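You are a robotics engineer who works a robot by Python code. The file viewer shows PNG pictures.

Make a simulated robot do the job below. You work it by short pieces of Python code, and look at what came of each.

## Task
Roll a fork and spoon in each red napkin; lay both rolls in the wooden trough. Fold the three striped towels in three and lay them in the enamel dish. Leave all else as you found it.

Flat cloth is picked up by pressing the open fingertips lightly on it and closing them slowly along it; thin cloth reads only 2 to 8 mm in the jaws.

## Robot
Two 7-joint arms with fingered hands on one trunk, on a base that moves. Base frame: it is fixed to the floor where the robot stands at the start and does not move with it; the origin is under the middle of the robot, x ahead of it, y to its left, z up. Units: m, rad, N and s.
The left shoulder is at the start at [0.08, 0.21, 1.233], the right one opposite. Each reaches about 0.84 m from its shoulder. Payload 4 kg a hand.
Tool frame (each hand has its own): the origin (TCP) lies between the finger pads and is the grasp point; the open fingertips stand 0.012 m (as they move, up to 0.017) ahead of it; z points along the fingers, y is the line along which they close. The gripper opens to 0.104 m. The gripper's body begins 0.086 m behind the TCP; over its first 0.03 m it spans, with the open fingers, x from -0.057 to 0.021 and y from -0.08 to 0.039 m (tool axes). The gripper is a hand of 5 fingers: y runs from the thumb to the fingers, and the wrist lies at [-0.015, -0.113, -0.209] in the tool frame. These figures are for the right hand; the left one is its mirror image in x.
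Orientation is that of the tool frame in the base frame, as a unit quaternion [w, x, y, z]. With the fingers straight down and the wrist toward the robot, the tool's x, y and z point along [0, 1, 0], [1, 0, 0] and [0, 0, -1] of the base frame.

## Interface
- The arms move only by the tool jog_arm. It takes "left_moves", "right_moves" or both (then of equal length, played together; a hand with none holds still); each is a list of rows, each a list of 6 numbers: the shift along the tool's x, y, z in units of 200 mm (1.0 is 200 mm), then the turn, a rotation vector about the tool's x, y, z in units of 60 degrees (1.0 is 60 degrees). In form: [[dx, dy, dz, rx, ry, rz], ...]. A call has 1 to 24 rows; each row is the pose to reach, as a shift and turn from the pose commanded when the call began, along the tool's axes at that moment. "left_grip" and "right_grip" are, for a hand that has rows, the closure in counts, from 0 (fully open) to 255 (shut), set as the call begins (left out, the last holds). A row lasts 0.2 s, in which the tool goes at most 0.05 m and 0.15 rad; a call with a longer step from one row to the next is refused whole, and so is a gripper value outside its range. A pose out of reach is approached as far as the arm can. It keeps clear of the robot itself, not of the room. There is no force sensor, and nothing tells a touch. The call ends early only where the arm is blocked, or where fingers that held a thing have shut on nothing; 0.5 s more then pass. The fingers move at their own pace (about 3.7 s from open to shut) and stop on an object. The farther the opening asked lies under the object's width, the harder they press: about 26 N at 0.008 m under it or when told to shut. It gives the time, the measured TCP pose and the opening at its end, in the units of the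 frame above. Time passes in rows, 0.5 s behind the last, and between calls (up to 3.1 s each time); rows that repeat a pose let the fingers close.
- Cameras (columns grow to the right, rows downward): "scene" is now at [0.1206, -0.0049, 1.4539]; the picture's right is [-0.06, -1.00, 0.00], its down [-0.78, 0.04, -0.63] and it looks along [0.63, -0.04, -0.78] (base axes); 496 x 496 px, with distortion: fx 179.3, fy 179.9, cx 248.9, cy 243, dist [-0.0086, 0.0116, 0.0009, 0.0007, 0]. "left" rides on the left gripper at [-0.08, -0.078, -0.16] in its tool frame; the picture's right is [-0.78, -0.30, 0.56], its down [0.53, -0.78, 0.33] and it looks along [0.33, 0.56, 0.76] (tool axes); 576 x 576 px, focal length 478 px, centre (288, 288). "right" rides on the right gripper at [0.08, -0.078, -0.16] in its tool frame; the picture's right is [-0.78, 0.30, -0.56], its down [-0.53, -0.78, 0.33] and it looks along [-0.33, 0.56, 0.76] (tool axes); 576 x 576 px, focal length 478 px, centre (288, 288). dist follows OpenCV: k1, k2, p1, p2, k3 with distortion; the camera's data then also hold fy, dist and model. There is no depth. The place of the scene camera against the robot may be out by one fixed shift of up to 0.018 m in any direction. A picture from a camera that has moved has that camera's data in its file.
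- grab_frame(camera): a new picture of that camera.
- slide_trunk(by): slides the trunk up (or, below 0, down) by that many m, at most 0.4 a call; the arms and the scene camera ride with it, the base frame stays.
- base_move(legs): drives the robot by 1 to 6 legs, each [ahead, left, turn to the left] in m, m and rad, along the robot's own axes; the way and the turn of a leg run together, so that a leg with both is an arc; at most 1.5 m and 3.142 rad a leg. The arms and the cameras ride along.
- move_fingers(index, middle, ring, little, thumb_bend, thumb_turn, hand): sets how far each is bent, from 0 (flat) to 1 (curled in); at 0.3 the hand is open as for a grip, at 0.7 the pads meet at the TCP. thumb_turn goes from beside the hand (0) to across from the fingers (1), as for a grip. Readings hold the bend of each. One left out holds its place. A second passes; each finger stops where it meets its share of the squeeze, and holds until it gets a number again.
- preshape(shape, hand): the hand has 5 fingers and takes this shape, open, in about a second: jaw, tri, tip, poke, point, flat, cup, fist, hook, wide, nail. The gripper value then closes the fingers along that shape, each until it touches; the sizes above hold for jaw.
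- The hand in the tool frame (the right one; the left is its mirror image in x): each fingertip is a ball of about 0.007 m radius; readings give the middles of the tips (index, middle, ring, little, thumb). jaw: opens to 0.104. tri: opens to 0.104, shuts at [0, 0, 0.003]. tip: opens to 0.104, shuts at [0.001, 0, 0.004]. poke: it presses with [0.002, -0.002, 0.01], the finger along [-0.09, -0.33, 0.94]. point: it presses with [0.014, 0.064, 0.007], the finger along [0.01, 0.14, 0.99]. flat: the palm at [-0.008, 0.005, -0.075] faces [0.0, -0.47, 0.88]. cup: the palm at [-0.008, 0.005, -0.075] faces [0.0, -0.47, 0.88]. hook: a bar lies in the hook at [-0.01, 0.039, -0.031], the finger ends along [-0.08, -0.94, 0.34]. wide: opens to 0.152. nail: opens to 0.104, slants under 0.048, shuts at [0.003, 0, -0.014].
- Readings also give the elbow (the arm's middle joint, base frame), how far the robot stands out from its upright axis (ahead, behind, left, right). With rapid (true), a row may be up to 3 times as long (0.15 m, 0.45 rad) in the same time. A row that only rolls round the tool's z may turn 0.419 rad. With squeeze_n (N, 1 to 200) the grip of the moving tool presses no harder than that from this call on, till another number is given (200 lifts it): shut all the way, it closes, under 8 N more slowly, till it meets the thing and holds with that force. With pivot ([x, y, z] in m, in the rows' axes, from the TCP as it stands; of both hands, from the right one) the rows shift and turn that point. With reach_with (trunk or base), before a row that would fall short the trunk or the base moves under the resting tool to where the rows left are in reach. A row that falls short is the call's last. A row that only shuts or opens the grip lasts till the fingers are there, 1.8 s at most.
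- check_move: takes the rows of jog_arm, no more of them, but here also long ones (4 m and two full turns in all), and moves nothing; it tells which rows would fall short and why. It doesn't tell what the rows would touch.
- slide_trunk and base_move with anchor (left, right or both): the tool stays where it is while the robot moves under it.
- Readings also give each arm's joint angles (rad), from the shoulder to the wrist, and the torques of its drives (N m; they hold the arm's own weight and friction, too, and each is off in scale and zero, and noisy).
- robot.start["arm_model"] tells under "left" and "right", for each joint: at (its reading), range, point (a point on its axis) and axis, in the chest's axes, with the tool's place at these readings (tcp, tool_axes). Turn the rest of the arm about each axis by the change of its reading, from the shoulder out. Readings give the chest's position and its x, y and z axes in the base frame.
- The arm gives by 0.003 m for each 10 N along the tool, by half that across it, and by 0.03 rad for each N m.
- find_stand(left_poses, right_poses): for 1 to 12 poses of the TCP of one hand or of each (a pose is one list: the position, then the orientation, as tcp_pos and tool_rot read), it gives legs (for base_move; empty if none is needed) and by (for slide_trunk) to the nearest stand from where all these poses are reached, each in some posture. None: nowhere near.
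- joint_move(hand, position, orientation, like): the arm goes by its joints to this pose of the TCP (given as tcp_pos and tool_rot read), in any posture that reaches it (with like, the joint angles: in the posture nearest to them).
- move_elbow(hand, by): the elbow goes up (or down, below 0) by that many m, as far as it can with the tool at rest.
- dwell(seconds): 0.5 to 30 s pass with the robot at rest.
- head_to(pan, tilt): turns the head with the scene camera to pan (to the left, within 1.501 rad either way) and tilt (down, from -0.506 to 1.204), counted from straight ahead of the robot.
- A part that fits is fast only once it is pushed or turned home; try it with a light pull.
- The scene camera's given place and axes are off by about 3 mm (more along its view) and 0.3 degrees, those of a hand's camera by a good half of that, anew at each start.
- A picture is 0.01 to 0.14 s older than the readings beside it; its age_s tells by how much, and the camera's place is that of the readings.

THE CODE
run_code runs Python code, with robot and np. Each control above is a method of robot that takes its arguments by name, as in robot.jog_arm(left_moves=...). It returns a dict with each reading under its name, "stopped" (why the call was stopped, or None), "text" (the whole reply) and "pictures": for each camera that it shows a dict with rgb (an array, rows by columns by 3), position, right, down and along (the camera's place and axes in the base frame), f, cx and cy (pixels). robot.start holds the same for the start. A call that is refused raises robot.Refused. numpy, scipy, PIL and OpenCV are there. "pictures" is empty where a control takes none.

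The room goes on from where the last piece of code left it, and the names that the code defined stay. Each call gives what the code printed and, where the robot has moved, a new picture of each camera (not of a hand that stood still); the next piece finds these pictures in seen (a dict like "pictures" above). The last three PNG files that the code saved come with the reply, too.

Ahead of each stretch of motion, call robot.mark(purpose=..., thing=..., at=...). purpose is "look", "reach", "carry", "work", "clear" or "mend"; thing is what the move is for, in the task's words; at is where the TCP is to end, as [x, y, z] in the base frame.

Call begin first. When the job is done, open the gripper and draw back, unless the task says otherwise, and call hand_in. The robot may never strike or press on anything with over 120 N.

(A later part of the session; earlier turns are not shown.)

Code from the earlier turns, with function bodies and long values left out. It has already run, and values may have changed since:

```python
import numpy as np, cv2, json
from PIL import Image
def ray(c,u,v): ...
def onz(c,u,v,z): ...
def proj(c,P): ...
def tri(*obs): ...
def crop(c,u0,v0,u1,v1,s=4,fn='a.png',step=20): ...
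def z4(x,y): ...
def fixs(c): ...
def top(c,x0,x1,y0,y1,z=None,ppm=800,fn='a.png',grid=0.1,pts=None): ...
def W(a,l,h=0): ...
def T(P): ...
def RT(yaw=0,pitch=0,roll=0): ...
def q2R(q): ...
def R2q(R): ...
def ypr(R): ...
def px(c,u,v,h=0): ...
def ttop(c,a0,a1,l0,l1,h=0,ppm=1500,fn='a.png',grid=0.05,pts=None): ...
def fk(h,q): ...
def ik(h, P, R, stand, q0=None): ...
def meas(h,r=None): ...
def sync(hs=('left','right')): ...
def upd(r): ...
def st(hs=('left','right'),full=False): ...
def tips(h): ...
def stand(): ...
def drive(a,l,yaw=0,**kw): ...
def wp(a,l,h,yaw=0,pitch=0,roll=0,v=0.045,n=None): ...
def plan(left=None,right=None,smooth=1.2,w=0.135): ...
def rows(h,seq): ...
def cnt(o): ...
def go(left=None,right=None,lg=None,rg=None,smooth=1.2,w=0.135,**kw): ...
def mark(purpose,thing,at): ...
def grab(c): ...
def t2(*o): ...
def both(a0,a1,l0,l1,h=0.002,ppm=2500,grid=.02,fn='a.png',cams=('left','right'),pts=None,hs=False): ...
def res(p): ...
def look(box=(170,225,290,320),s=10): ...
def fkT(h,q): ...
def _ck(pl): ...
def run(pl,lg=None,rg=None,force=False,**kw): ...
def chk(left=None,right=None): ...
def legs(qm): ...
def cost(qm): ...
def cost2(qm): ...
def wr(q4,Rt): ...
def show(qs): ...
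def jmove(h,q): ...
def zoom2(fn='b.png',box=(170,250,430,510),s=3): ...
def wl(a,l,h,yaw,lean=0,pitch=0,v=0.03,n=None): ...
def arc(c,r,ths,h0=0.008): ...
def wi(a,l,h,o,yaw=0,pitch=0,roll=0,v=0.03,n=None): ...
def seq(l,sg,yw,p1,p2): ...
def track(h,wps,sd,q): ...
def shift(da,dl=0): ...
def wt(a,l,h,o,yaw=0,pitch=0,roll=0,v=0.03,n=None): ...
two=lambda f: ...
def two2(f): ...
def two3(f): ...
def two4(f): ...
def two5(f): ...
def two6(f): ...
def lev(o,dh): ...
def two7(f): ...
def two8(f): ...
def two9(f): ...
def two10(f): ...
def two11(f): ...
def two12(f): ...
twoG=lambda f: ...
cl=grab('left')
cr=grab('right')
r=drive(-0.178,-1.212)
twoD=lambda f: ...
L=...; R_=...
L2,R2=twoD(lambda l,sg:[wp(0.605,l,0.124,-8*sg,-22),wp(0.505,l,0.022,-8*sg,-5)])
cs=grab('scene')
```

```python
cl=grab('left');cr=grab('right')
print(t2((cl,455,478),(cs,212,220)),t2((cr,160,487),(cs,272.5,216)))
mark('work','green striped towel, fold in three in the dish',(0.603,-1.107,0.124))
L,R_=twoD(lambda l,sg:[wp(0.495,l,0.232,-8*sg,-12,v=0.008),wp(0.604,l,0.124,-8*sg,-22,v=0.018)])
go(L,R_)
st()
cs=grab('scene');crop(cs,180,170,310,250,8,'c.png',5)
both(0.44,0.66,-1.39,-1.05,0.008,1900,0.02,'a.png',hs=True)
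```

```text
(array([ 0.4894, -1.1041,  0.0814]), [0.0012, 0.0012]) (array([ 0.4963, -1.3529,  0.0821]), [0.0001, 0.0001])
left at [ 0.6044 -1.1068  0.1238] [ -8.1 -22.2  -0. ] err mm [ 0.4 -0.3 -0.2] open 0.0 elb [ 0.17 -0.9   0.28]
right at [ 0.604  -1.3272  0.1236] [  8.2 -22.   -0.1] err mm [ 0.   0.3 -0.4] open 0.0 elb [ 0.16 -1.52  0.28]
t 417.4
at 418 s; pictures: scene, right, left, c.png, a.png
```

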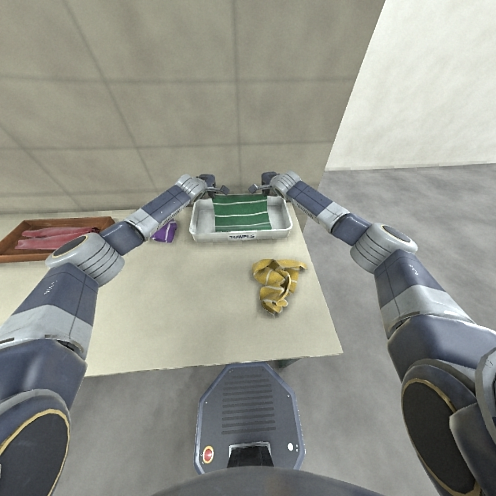

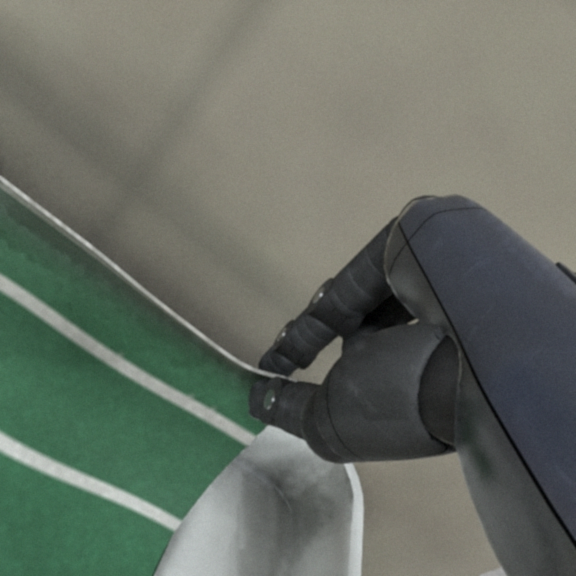

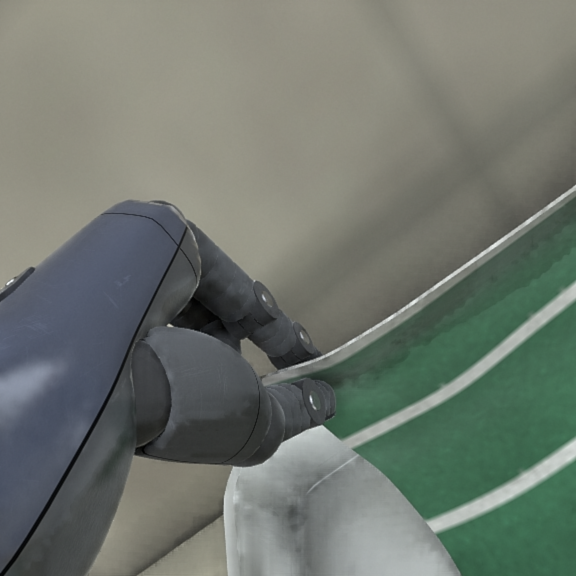

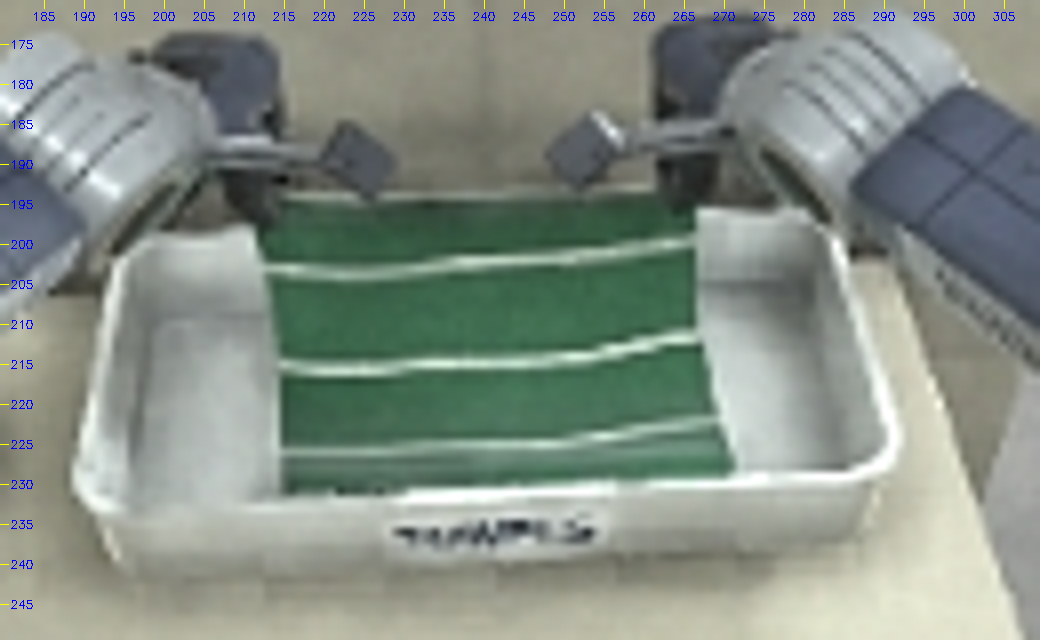

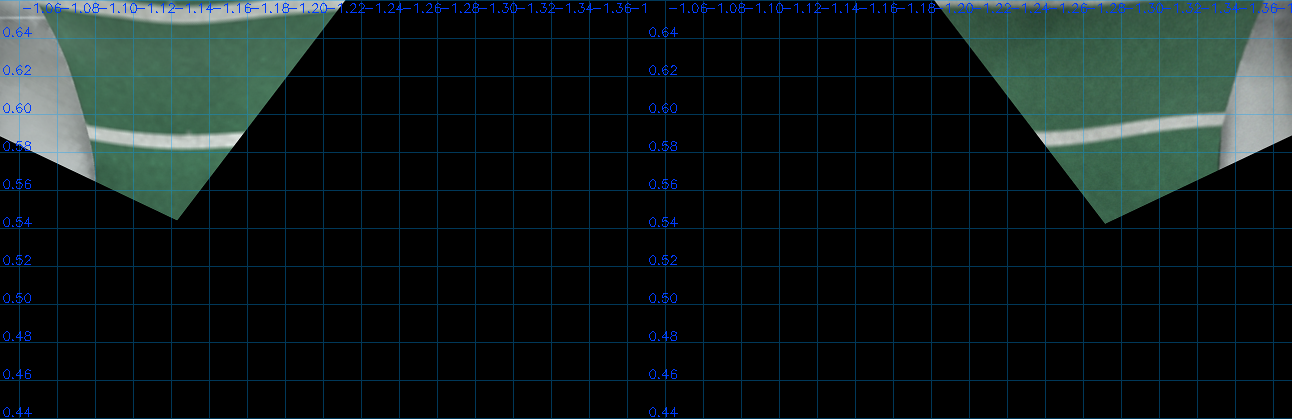

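```python
cl=grab('left');cr=grab('right')
print('s2',t2((cl,430,526),(cs,214.5,215.2)),t2((cr,179,525),(cs,266.8,211.3)))
print('s1',t2((cl,346,443),(cs,212.7,203)),t2((cr,251,440),(cs,266.5,199.5)))
for h in (0.008,0.015,0.022): print(h,px(cs,214.5,226,h),px(cs,240,225,h),px(cs,269.5,222,h),'vis limit',px(cs,215,231.3,h),px(cs,271,228.6,h))
crop(cs,200,205,285,240,15,'c.png',5)
print(T(cs['position']))
```

```text
s2 (array([ 0.5839, -1.0997,  0.021 ]), [0.0006, 0.0006]) (array([ 0.5843, -1.3449,  0.0312]), [0.0006, 0.0006])
s1 (array([ 0.6042, -1.0977,  0.0768]), [0.0005, 0.0005]) (array([ 0.6022, -1.3414,  0.0856]), [0.0007, 0.0007])
0.008 [ 0.5268 -1.1003  0.008 ] [ 0.5256 -1.2159  0.008 ] [ 0.536  -1.3525  0.008 ] vis limit [ 0.4941 -1.1043  0.008 ] [ 0.4943 -1.3535  0.008 ]
0.015 [ 0.5199 -1.1017  0.015 ] [ 0.5187 -1.2159  0.015 ] [ 0.529  -1.3509  0.015 ] vis limit [ 0.4876 -1.1057  0.015 ] [ 0.4878 -1.3519  0.015 ]
0.022 [ 0.513  -1.1032  0.022 ] [ 0.5118 -1.216   0.022 ] [ 0.522  -1.3493  0.022 ] vis limit [ 0.4811 -1.1071  0.022 ] [ 0.4813 -1.3503  0.022 ]
[-0.0498 -1.2191  0.5936]
at 418 s; pictures: c.png
```

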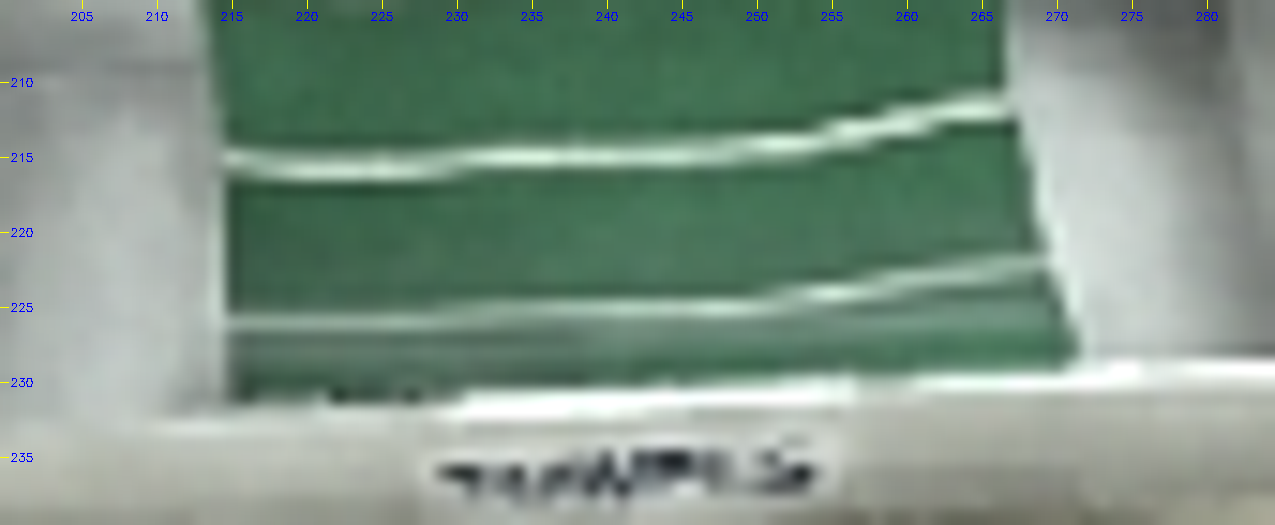

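```python
mark('work','green striped towel, fold in three in the dish',(0.552,-1.107,0.072))
L,R_=twoD(lambda l,sg:[wp(0.590,l,0.108,-8*sg,-16,v=0.012),wp(0.552,l,0.072,-8*sg,-3,v=0.014)])
go(L,R_)
st()
both(0.42,0.64,-1.39,-1.05,0.012,1900,0.02,'a.png',hs=True)
```

```text
left at [ 0.5519 -1.1065  0.072 ] [-8. -3. -0.] err mm [-0.1 -0.   0. ] open 0.0 elb [ 0.17 -0.91  0.29]
right at [ 0.552  -1.3266  0.0714] [ 8.1 -2.8 -0.1] err mm [ 0.   0.9 -0.6] open 0.0 elb [ 0.17 -1.51  0.29]
t 419.4
at 420 s; pictures: scene, right, left, a.png
```

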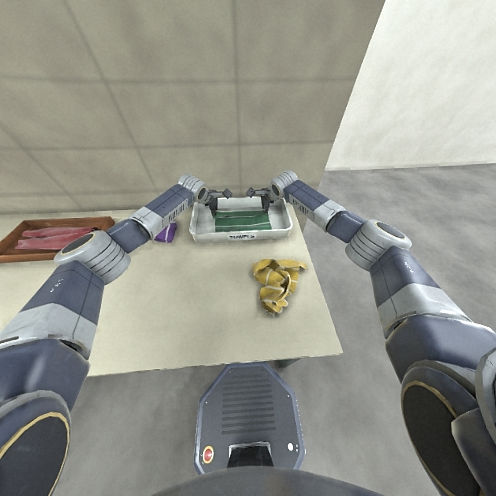

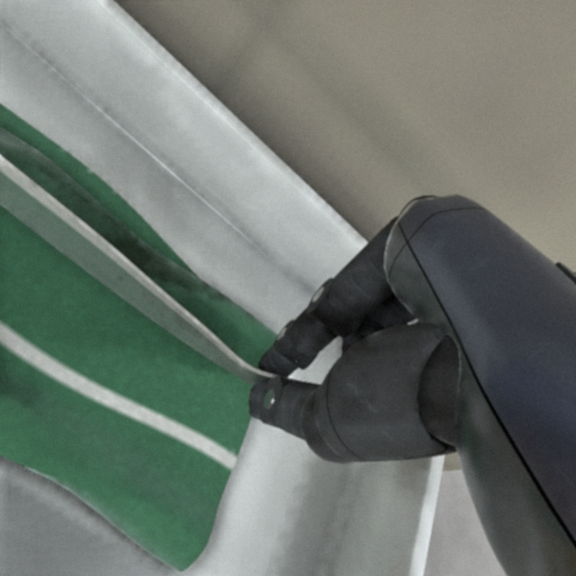

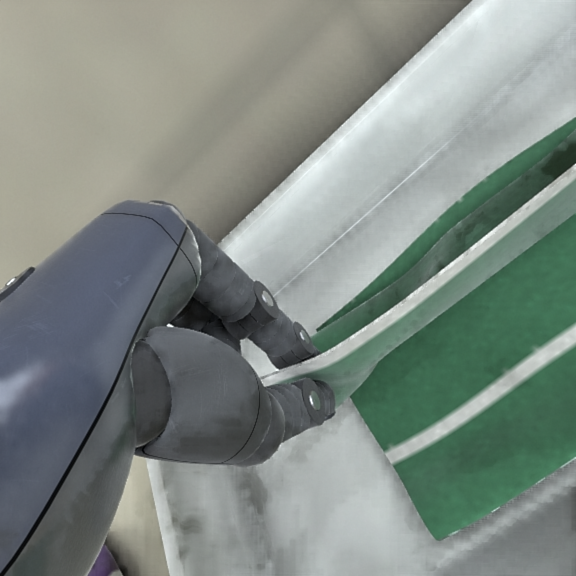

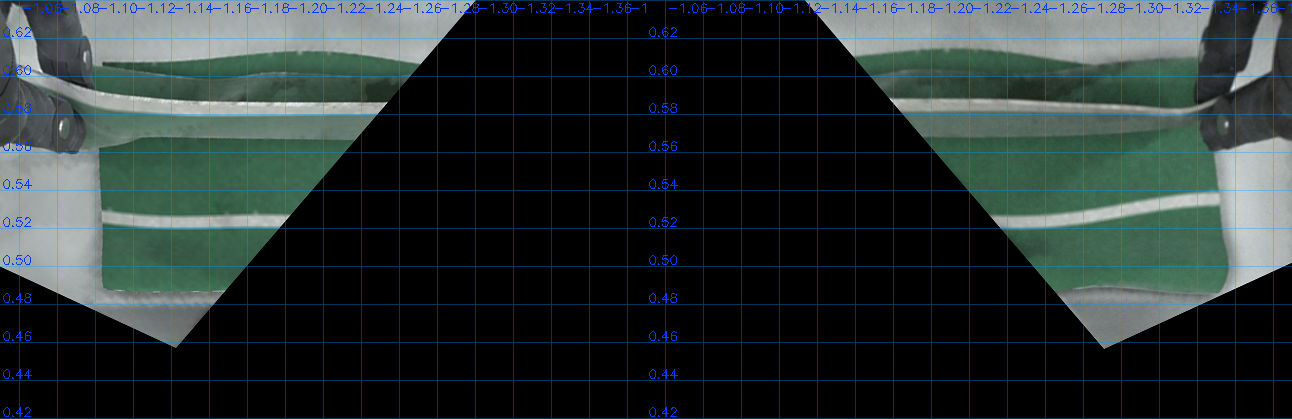

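```python
mark('work','green striped towel, fold in three in the dish',(0.512,-1.107,0.03))
L,R_=twoD(lambda l,sg:[wp(0.528,l,0.05,-8*sg,-6,v=0.014),wp(0.512,l,0.030,-8*sg,-12,v=0.012)])
go(L,R_,smooth=0.8)
mark('clear','green striped towel',(0.49,-1.10,0.12))
L,R_=twoD(lambda l,sg:[wi(0.518,l-0.001*sg,0.026,0.012,-8*sg,-6,n=2.2),wi(0.518,l-0.001*sg,0.026,0.030,-8*sg,0,n=3.2),wi(0.518,l,0.05,0.030,-8*sg,0,n=2),wp(0.495,l+0.005*sg,0.12,-6*sg,0,n=3)])
go(L,R_,lg=0.03,rg=0.03,smooth=0.7)
st()
both(0.42,0.68,-1.39,-1.05,0.012,1900,0.02,'a.png',hs=True)
cs=grab('scene');crop(cs,180,170,310,250,8,'c.png',5)
```

```text
left at [ 0.4947 -1.1015  0.12  ] [-5.9 -0.   0.2] err mm [-0.3 -0.   0. ] open 0.0302 elb [ 0.16 -0.87  0.3 ]
right at [ 0.495  -1.3325  0.1204] [6.2 0.2 0.1] err mm [-0.   0.   0.4] open 0.031 elb [ 0.15 -1.55  0.3 ]
t 424.3
at 424 s; pictures: scene, right, left, a.png, c.png
```

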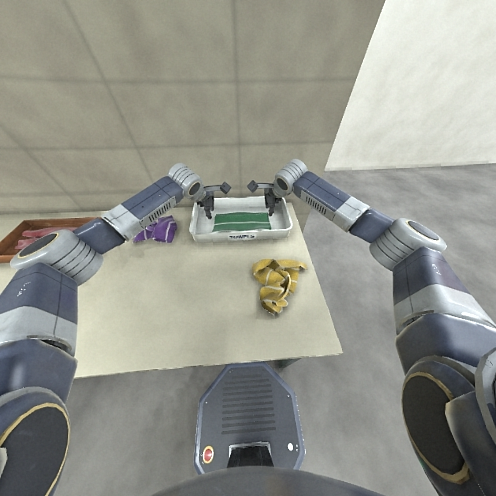

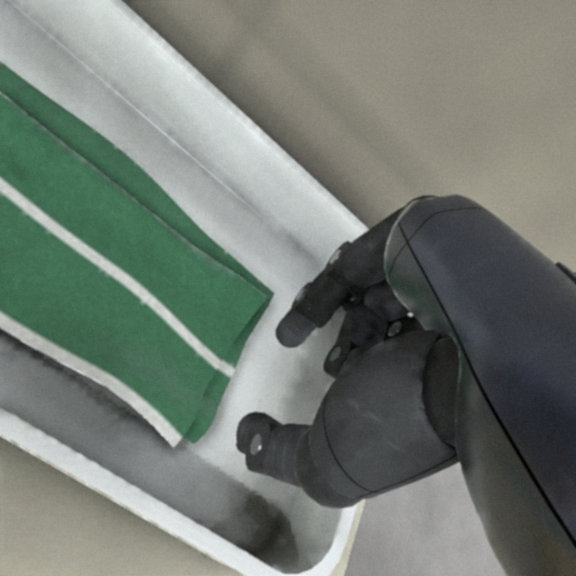

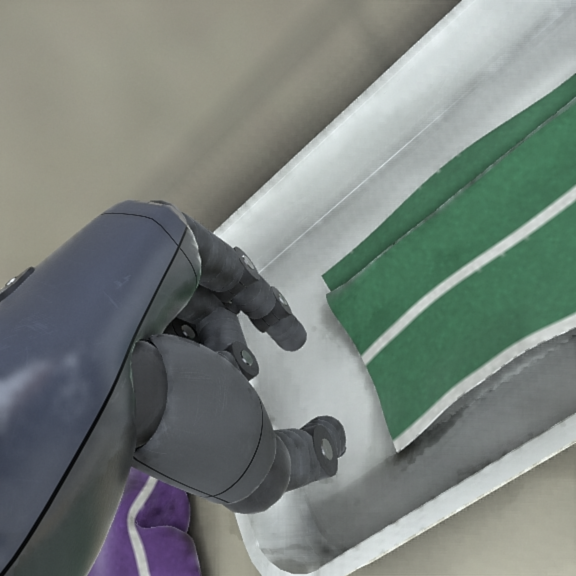

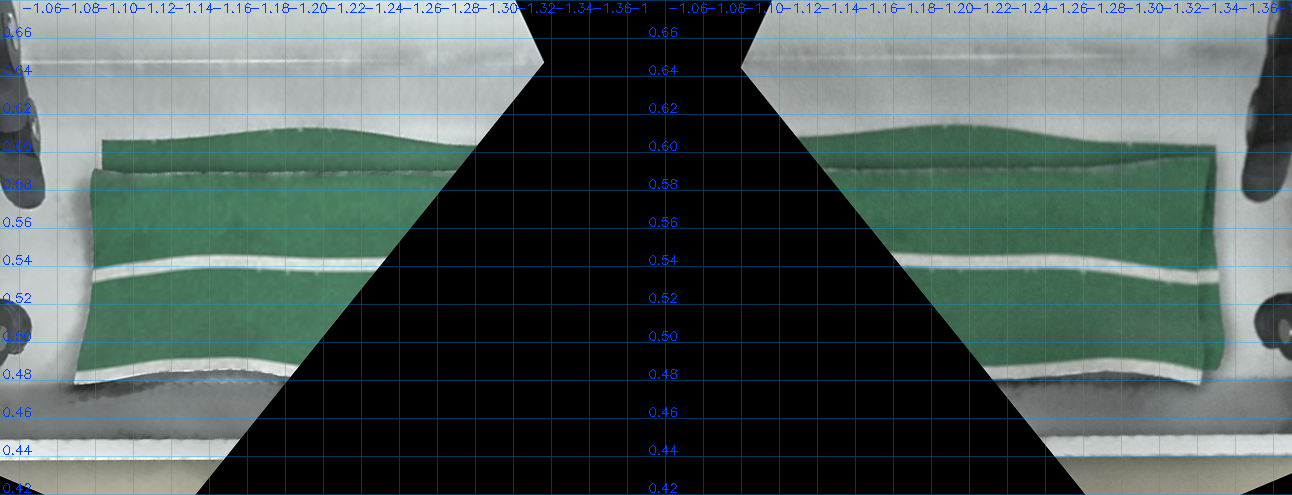

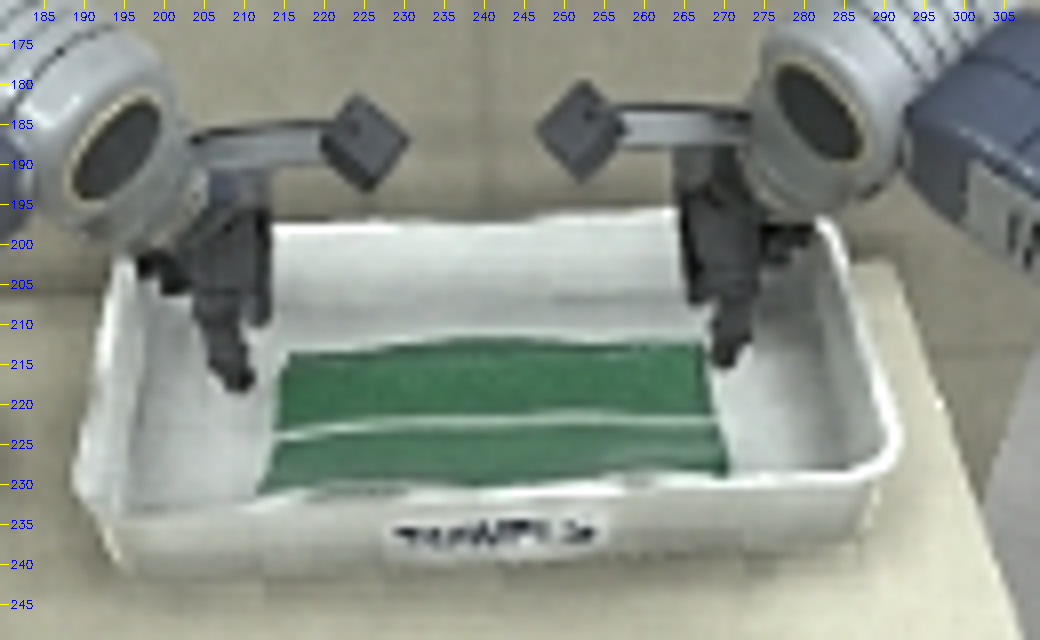

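```python
cs=grab('scene');CS_Y1=cs
crop(cs,240,250,320,325,13,'a.png',5)
crop(cs,125,205,190,250,16,'b.png',5)
```

```text
at 424 s; pictures: a.png, b.png
```

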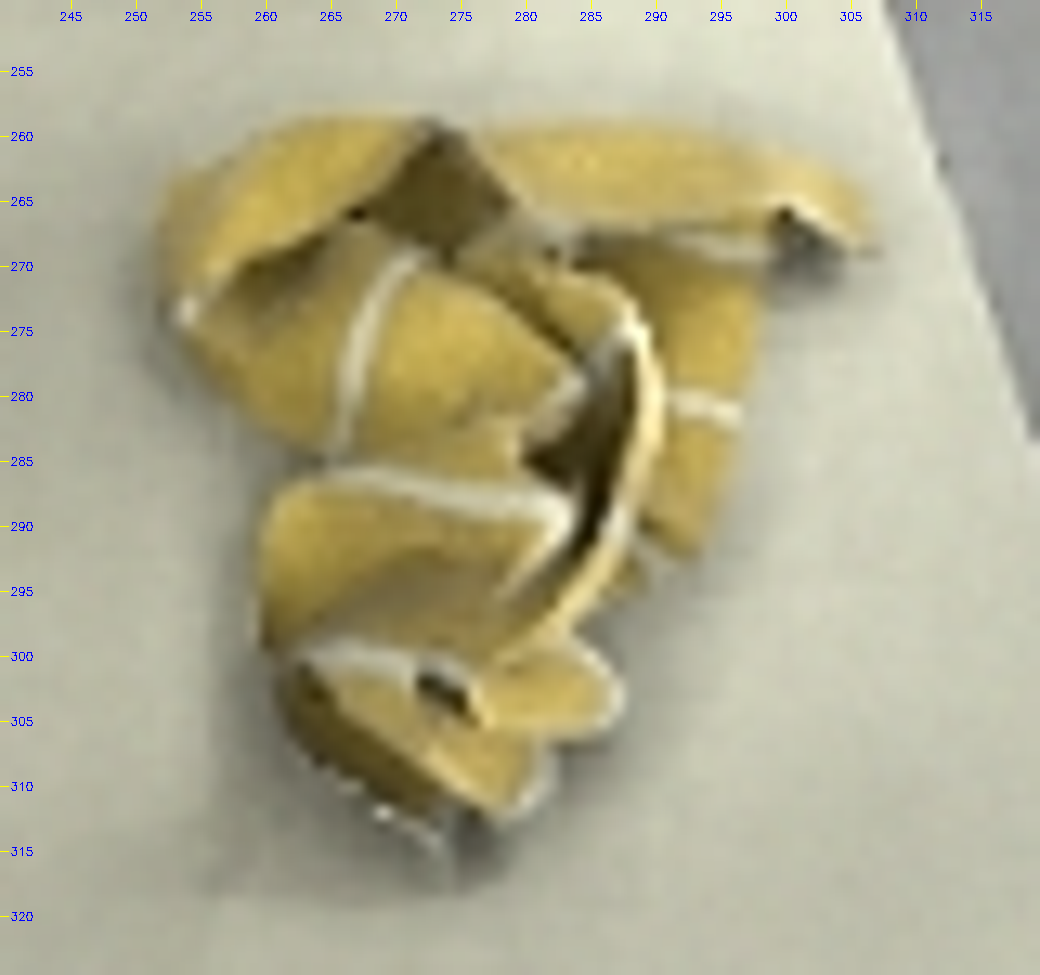

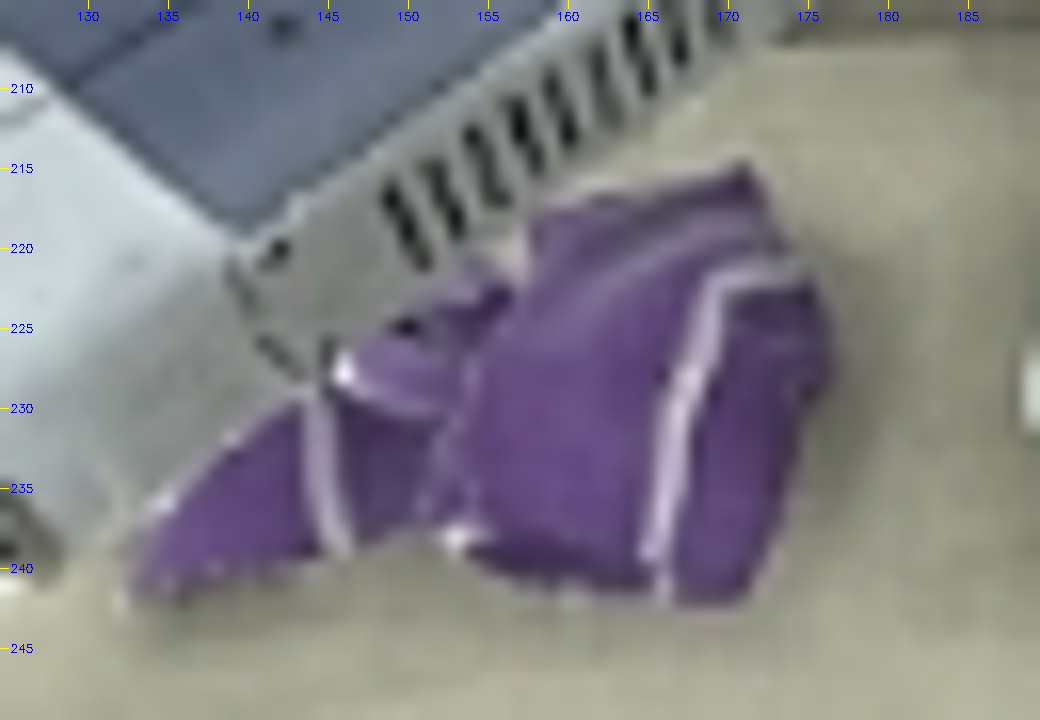

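```python
mark('reach','yellow striped towel',(0.24,-1.30,0.12))
r=drive(-0.43,-1.17)
print(r['stopped']);st()
cs=grab('scene');crop(cs,250,195,320,255,14,'a.png',5)
Image.fromarray(np.hstack([grab('left')['rgb'],grab('right')['rgb']])).save('b.png')
```

```text
stand [-0.4345 -1.1689  1.2283 -0.4584]
None
left at [ 0.2437 -1.0658  0.1198] [-5.9 -0.   0.2] err mm [0. 0. 0.] open 0.0302 elb [-0.09 -0.83  0.3 ]
right at [ 0.2439 -1.2972  0.1201] [6.2 0.2 0. ] err mm [0. 0. 0.] open 0.031 elb [-0.1  -1.52  0.3 ]
t 426.8
at 427 s; pictures: scene, right, left, a.png, b.png
```

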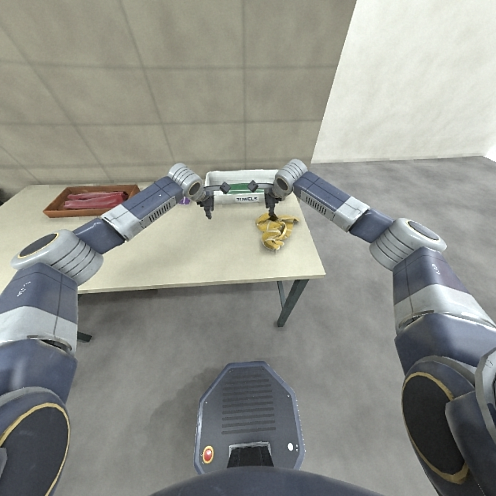

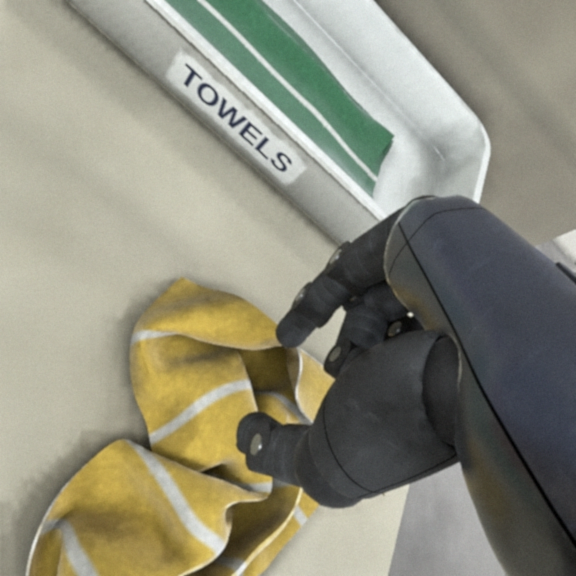

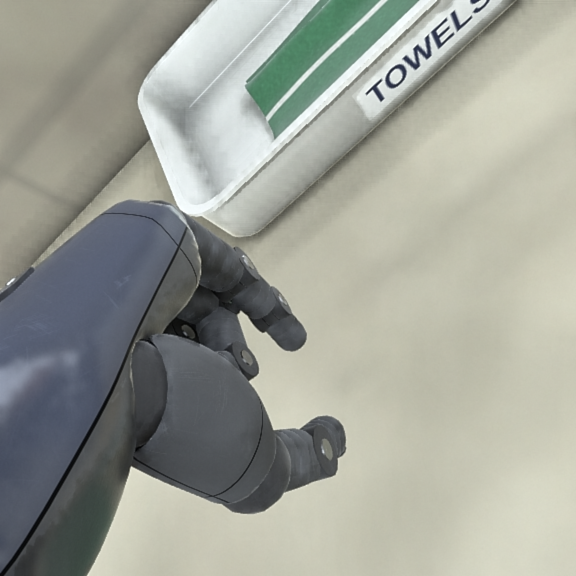

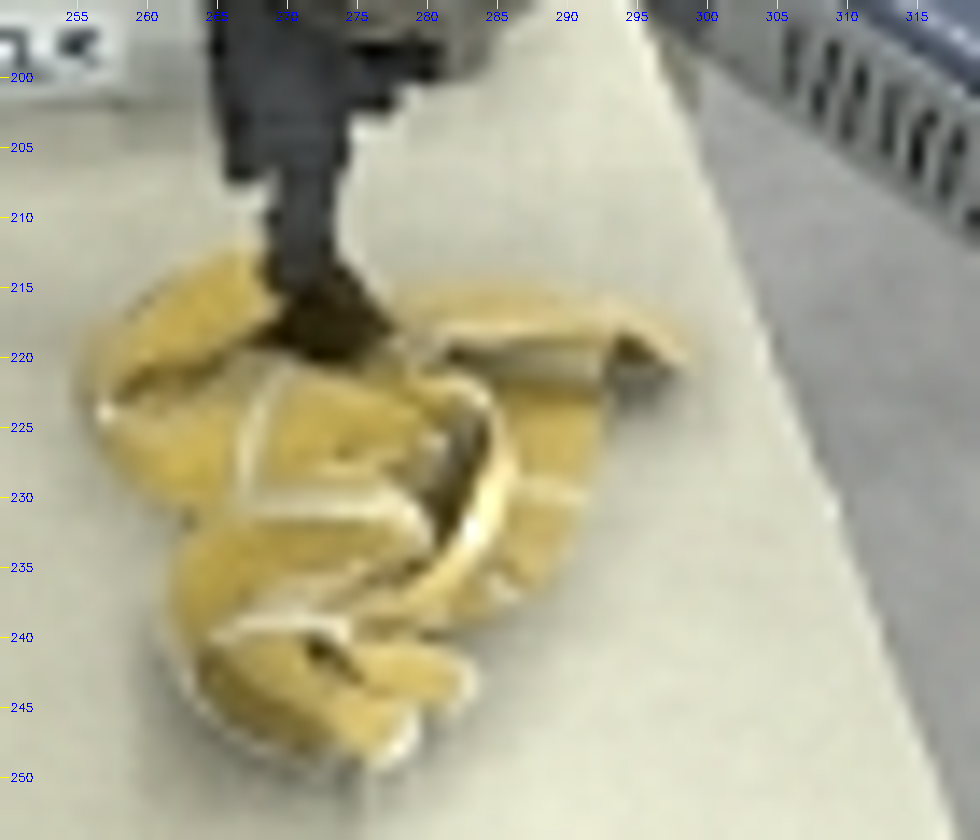

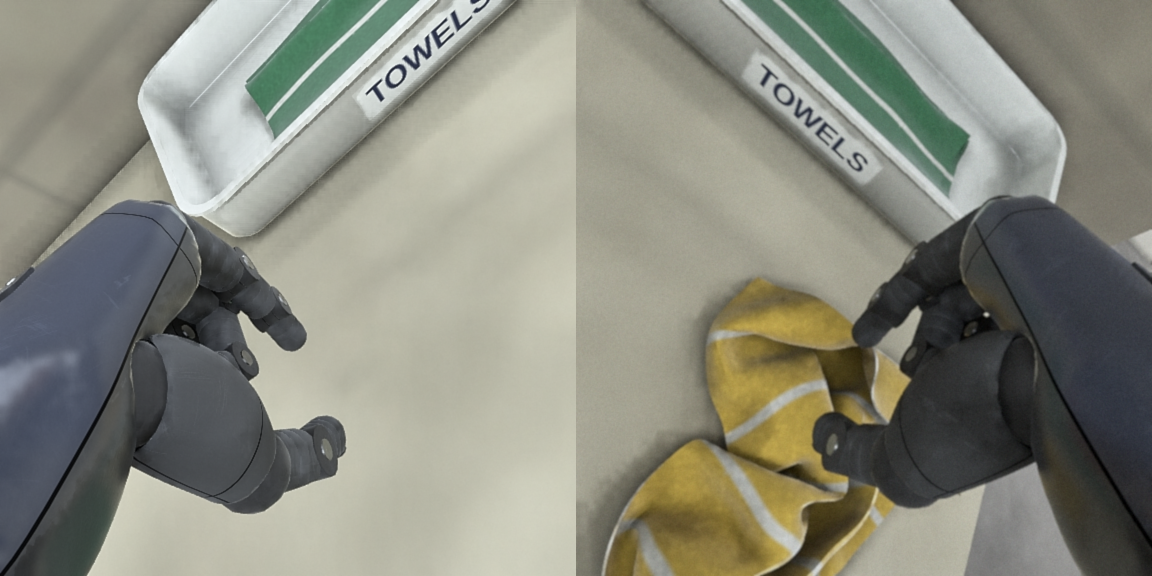

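```python
cr=grab('right')
crop(cr,100,250,360,480,4,'a.png',20)
print('Lcorner',t2((cr,182,279),(CS_Y1,252.5,263.5)),t2((cr,182,279),(cs,255.5,218)))
print('stripe5 L',t2((cr,132,337),(CS_Y1,253.5,273.5),(cs,257,224)))
print('arch',t2((cr,290,347),(CS_Y1,272.5,259)))
print('Rcorner',t2((CS_Y1,306.5,269),(cs,298.7,220.5)))
print('Rarch',t2((CS_Y1,300,265),(cs,294,218.3)))
print('s4R',t2((CS_Y1,296.5,281.3),(cs,291.5,230)))
```

```text
Lcorner (array([ 0.3242, -1.2574, -0.0028]), [0.0001, 0.0001]) (array([ 0.3201, -1.2559,  0.004 ]), [0.0006, 0.0006])
stripe5 L (array([ 0.2634, -1.2545,  0.0218]), [0.0041, 0.0032, 0.0021])
arch (array([ 0.304 , -1.3277,  0.0493]), [0.0016, 0.0016])
Rcorner (array([ 0.2723, -1.4495,  0.0222]), [0.0017, 0.0017])
Rarch (array([ 0.2949, -1.4334,  0.0152]), [0.0009, 0.0009])
s4R (array([ 0.2378, -1.4114, -0.0017]), [0.0002, 0.0002])
at 427 s; pictures: a.png
```

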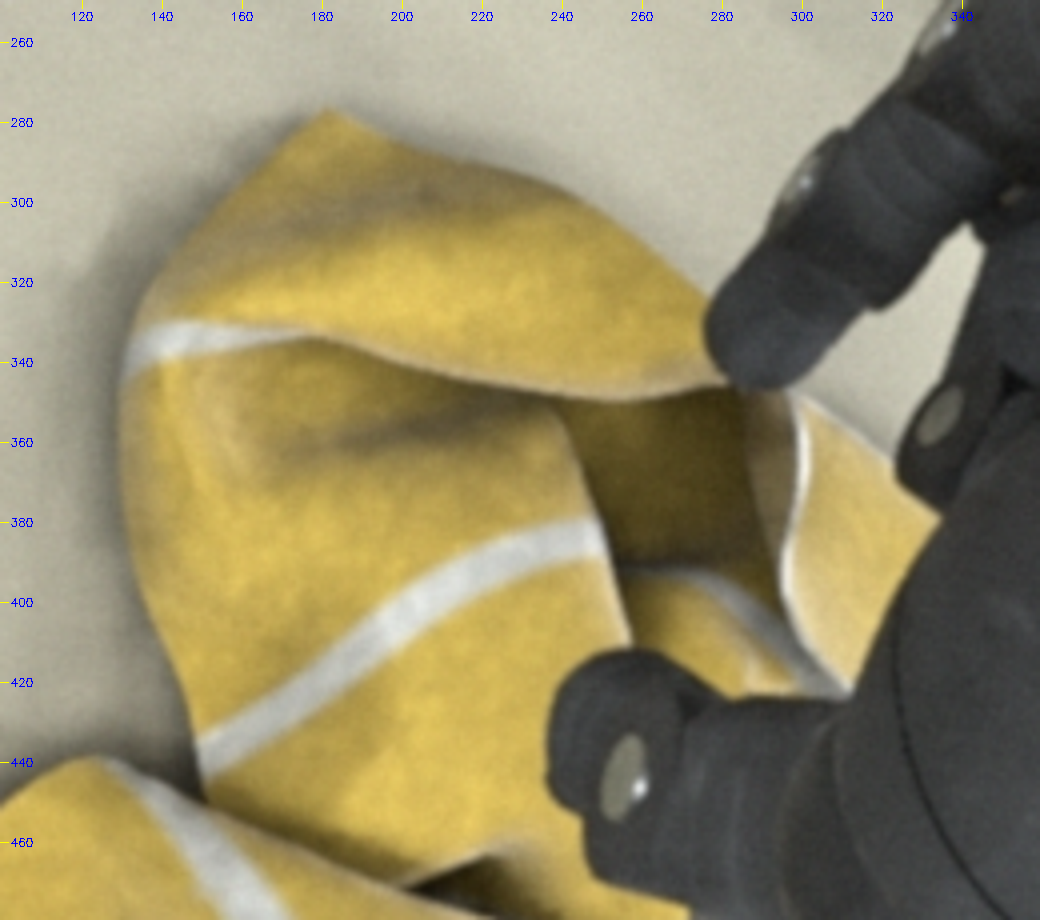

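```python
mark('reach','yellow striped towel, far corners',(0.29,-1.22,0.12))
r=drive(-0.385,-1.325)
print(r['stopped']);st()
both(0.18,0.38,-1.49,-1.2,0.015,2300,0.02,'a.png',hs=True)
Image.fromarray(np.hstack([grab('left')['rgb'],grab('right')['rgb']])).save('b.png')
```

```text
stand [-0.3841 -1.3315  1.2283  0.    ]
None
left at [ 0.2922 -1.2217  0.1198] [-5.6 -0.   0.2] err mm [0. 0. 0.] open 0.0302 elb [-0.04 -0.99  0.3 ]
right at [ 0.2939 -1.4525  0.1201] [6.5 0.2 0.1] err mm [0. 0. 0.] open 0.031 elb [-0.05 -1.67  0.3 ]
t 428.8
at 429 s; pictures: scene, right, left, a.png, b.png
```

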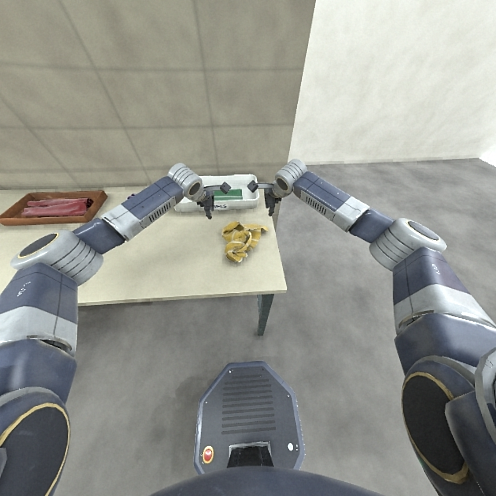

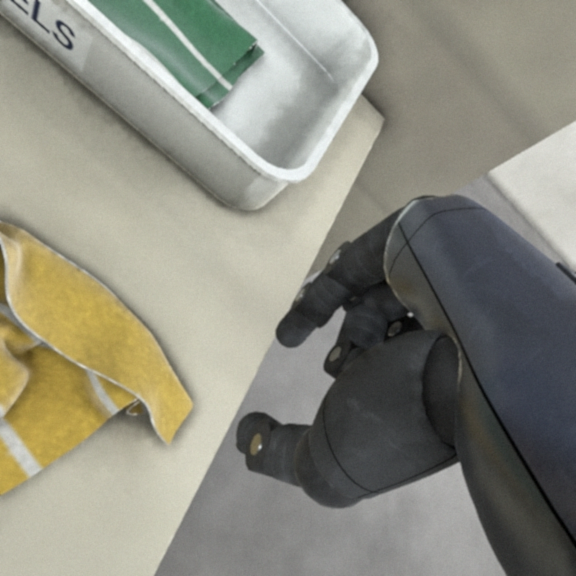

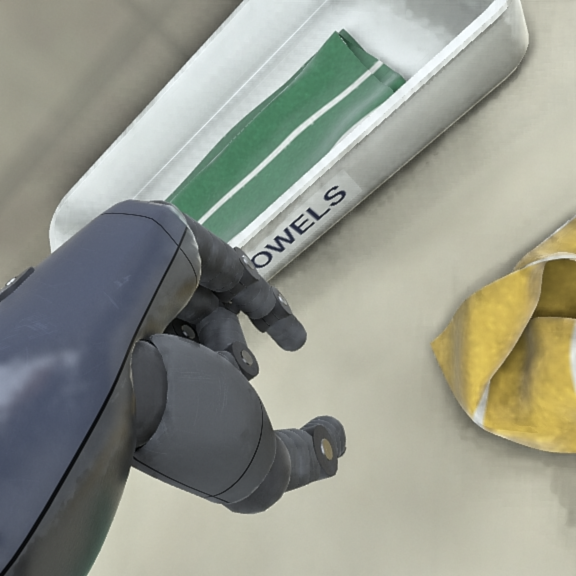

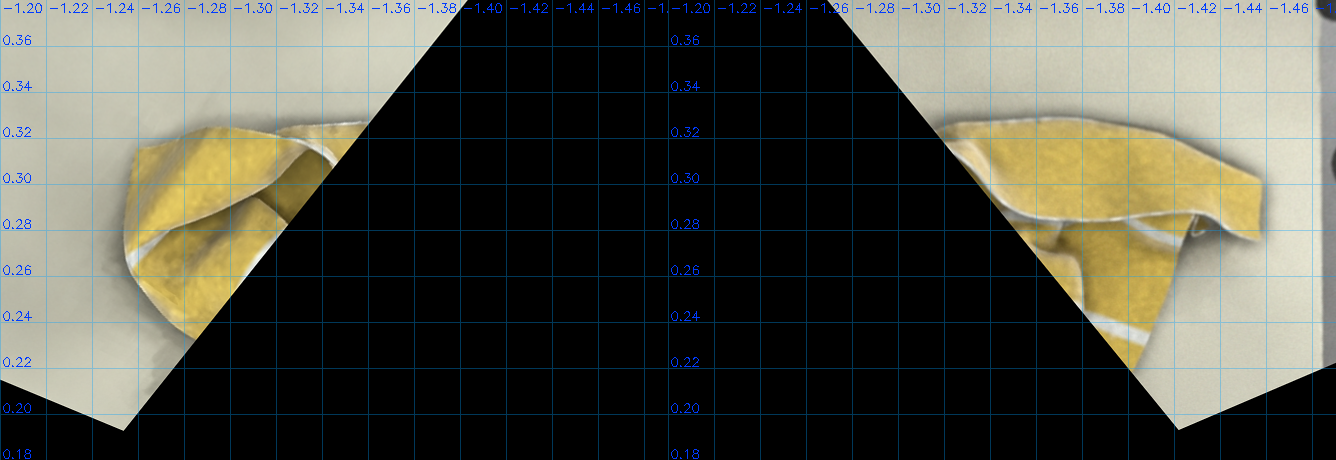

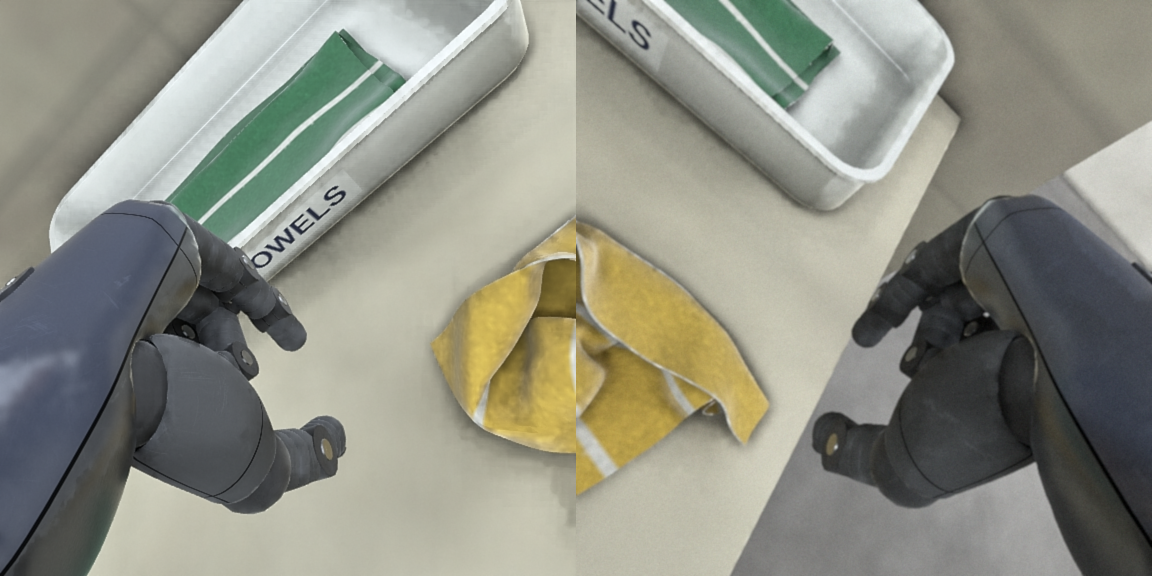

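```python
cl=grab('left');cr=grab('right');CL_Y=cl;CR_Y=cr
crop(cl,416,205,576,465,4,'a.png',20)
crop(cr,0,205,220,500,4,'b.png',20)
```

```text
at 429 s; pictures: a.png, b.png
```

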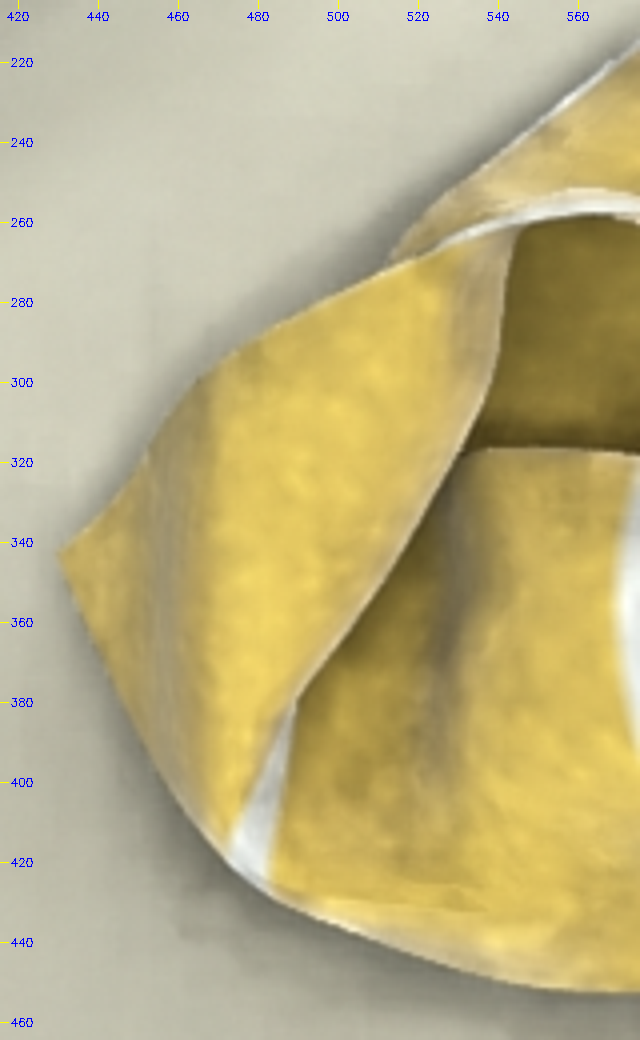

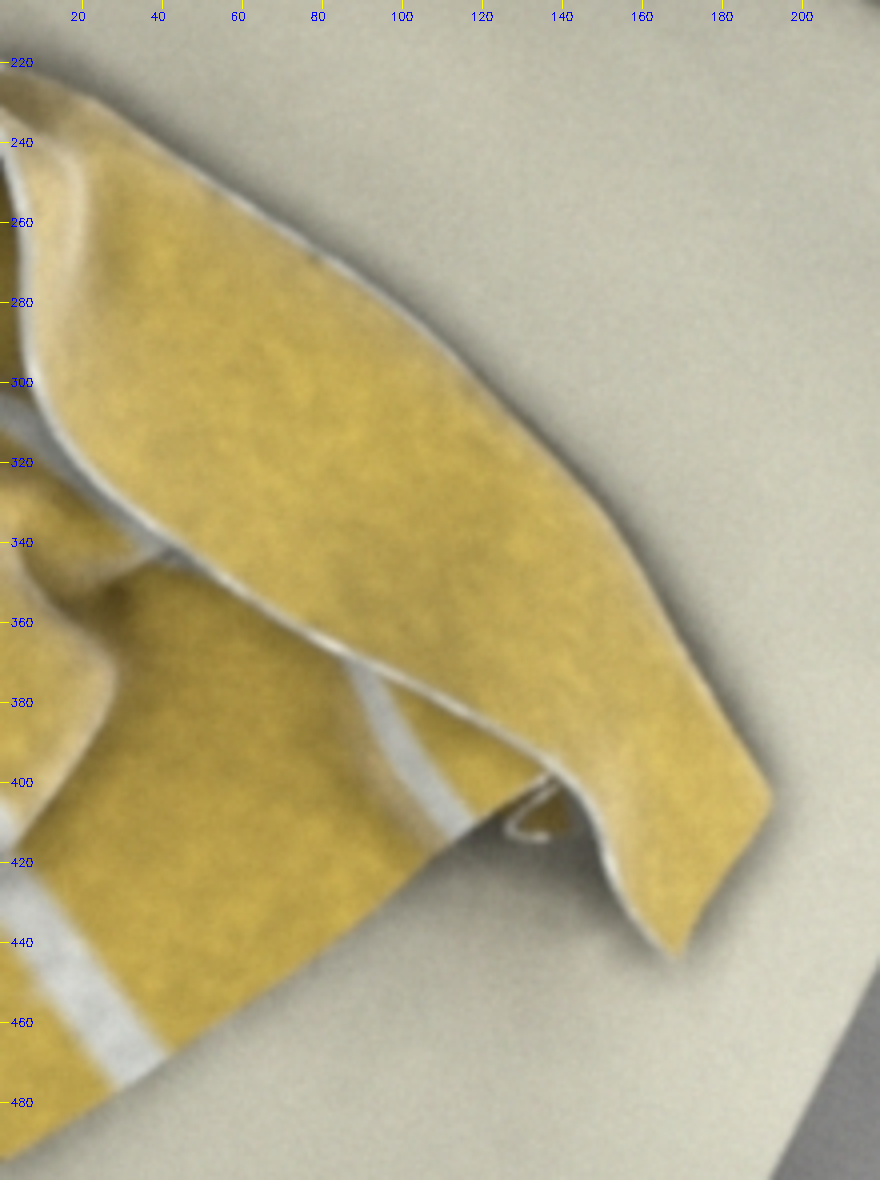

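```python
print('Lc',px(cl,430,343,0.002),'edge',px(cl,465,298,0.01),px(cl,450,323,0.004))
print('Rarch',t2((cr,140,398),(CS_Y1,300,265.5)),'Rc',t2((cr,168,443),(CS_Y1,306.5,269)),'foldend',px(cr,192,403,0.005),px(cr,150,335,0.008))
mark('reach','yellow striped towel, left corner',(0.294,-1.273,0.007))
go([wp(0.294,-1.268,0.075,3,-0.8,v=0.03),wp(0.294,-1.273,0.04,5,-0.8,v=0.015),wp(0.294,-1.273,0.007,5,-0.8,v=0.009)],None,lg=0.038)
st(('left',));print(tips('left')[[0,4]])
ttop(grab('left'),0.2,0.38,-1.4,-1.2,0.005,4000,'a.png',0.02)
```

```text
Lc [ 0.3208 -1.2575  0.002 ] edge [ 0.3277 -1.29    0.01  ] [ 0.323  -1.2742  0.004 ]
Rarch (array([ 0.2822, -1.4268,  0.0333]), [0.0003, 0.0003]) Rc (array([ 0.277 , -1.4559,  0.0135]), [0.0011, 0.0011]) foldend [ 0.3057 -1.4597  0.005 ] [ 0.3237 -1.4152  0.008 ]
left at [ 0.2942 -1.2731  0.0115] [ 5.  -0.8 -0.1] err mm [ 0.2 -0.1  4.5] open 0.036 elb [-0.04 -1.06  0.26]
t 431.0
[[ 0.3189 -1.2712  0.008 ]
 [ 0.2664 -1.2742  0.0079]]
at 431 s; pictures: scene, left, a.png
```

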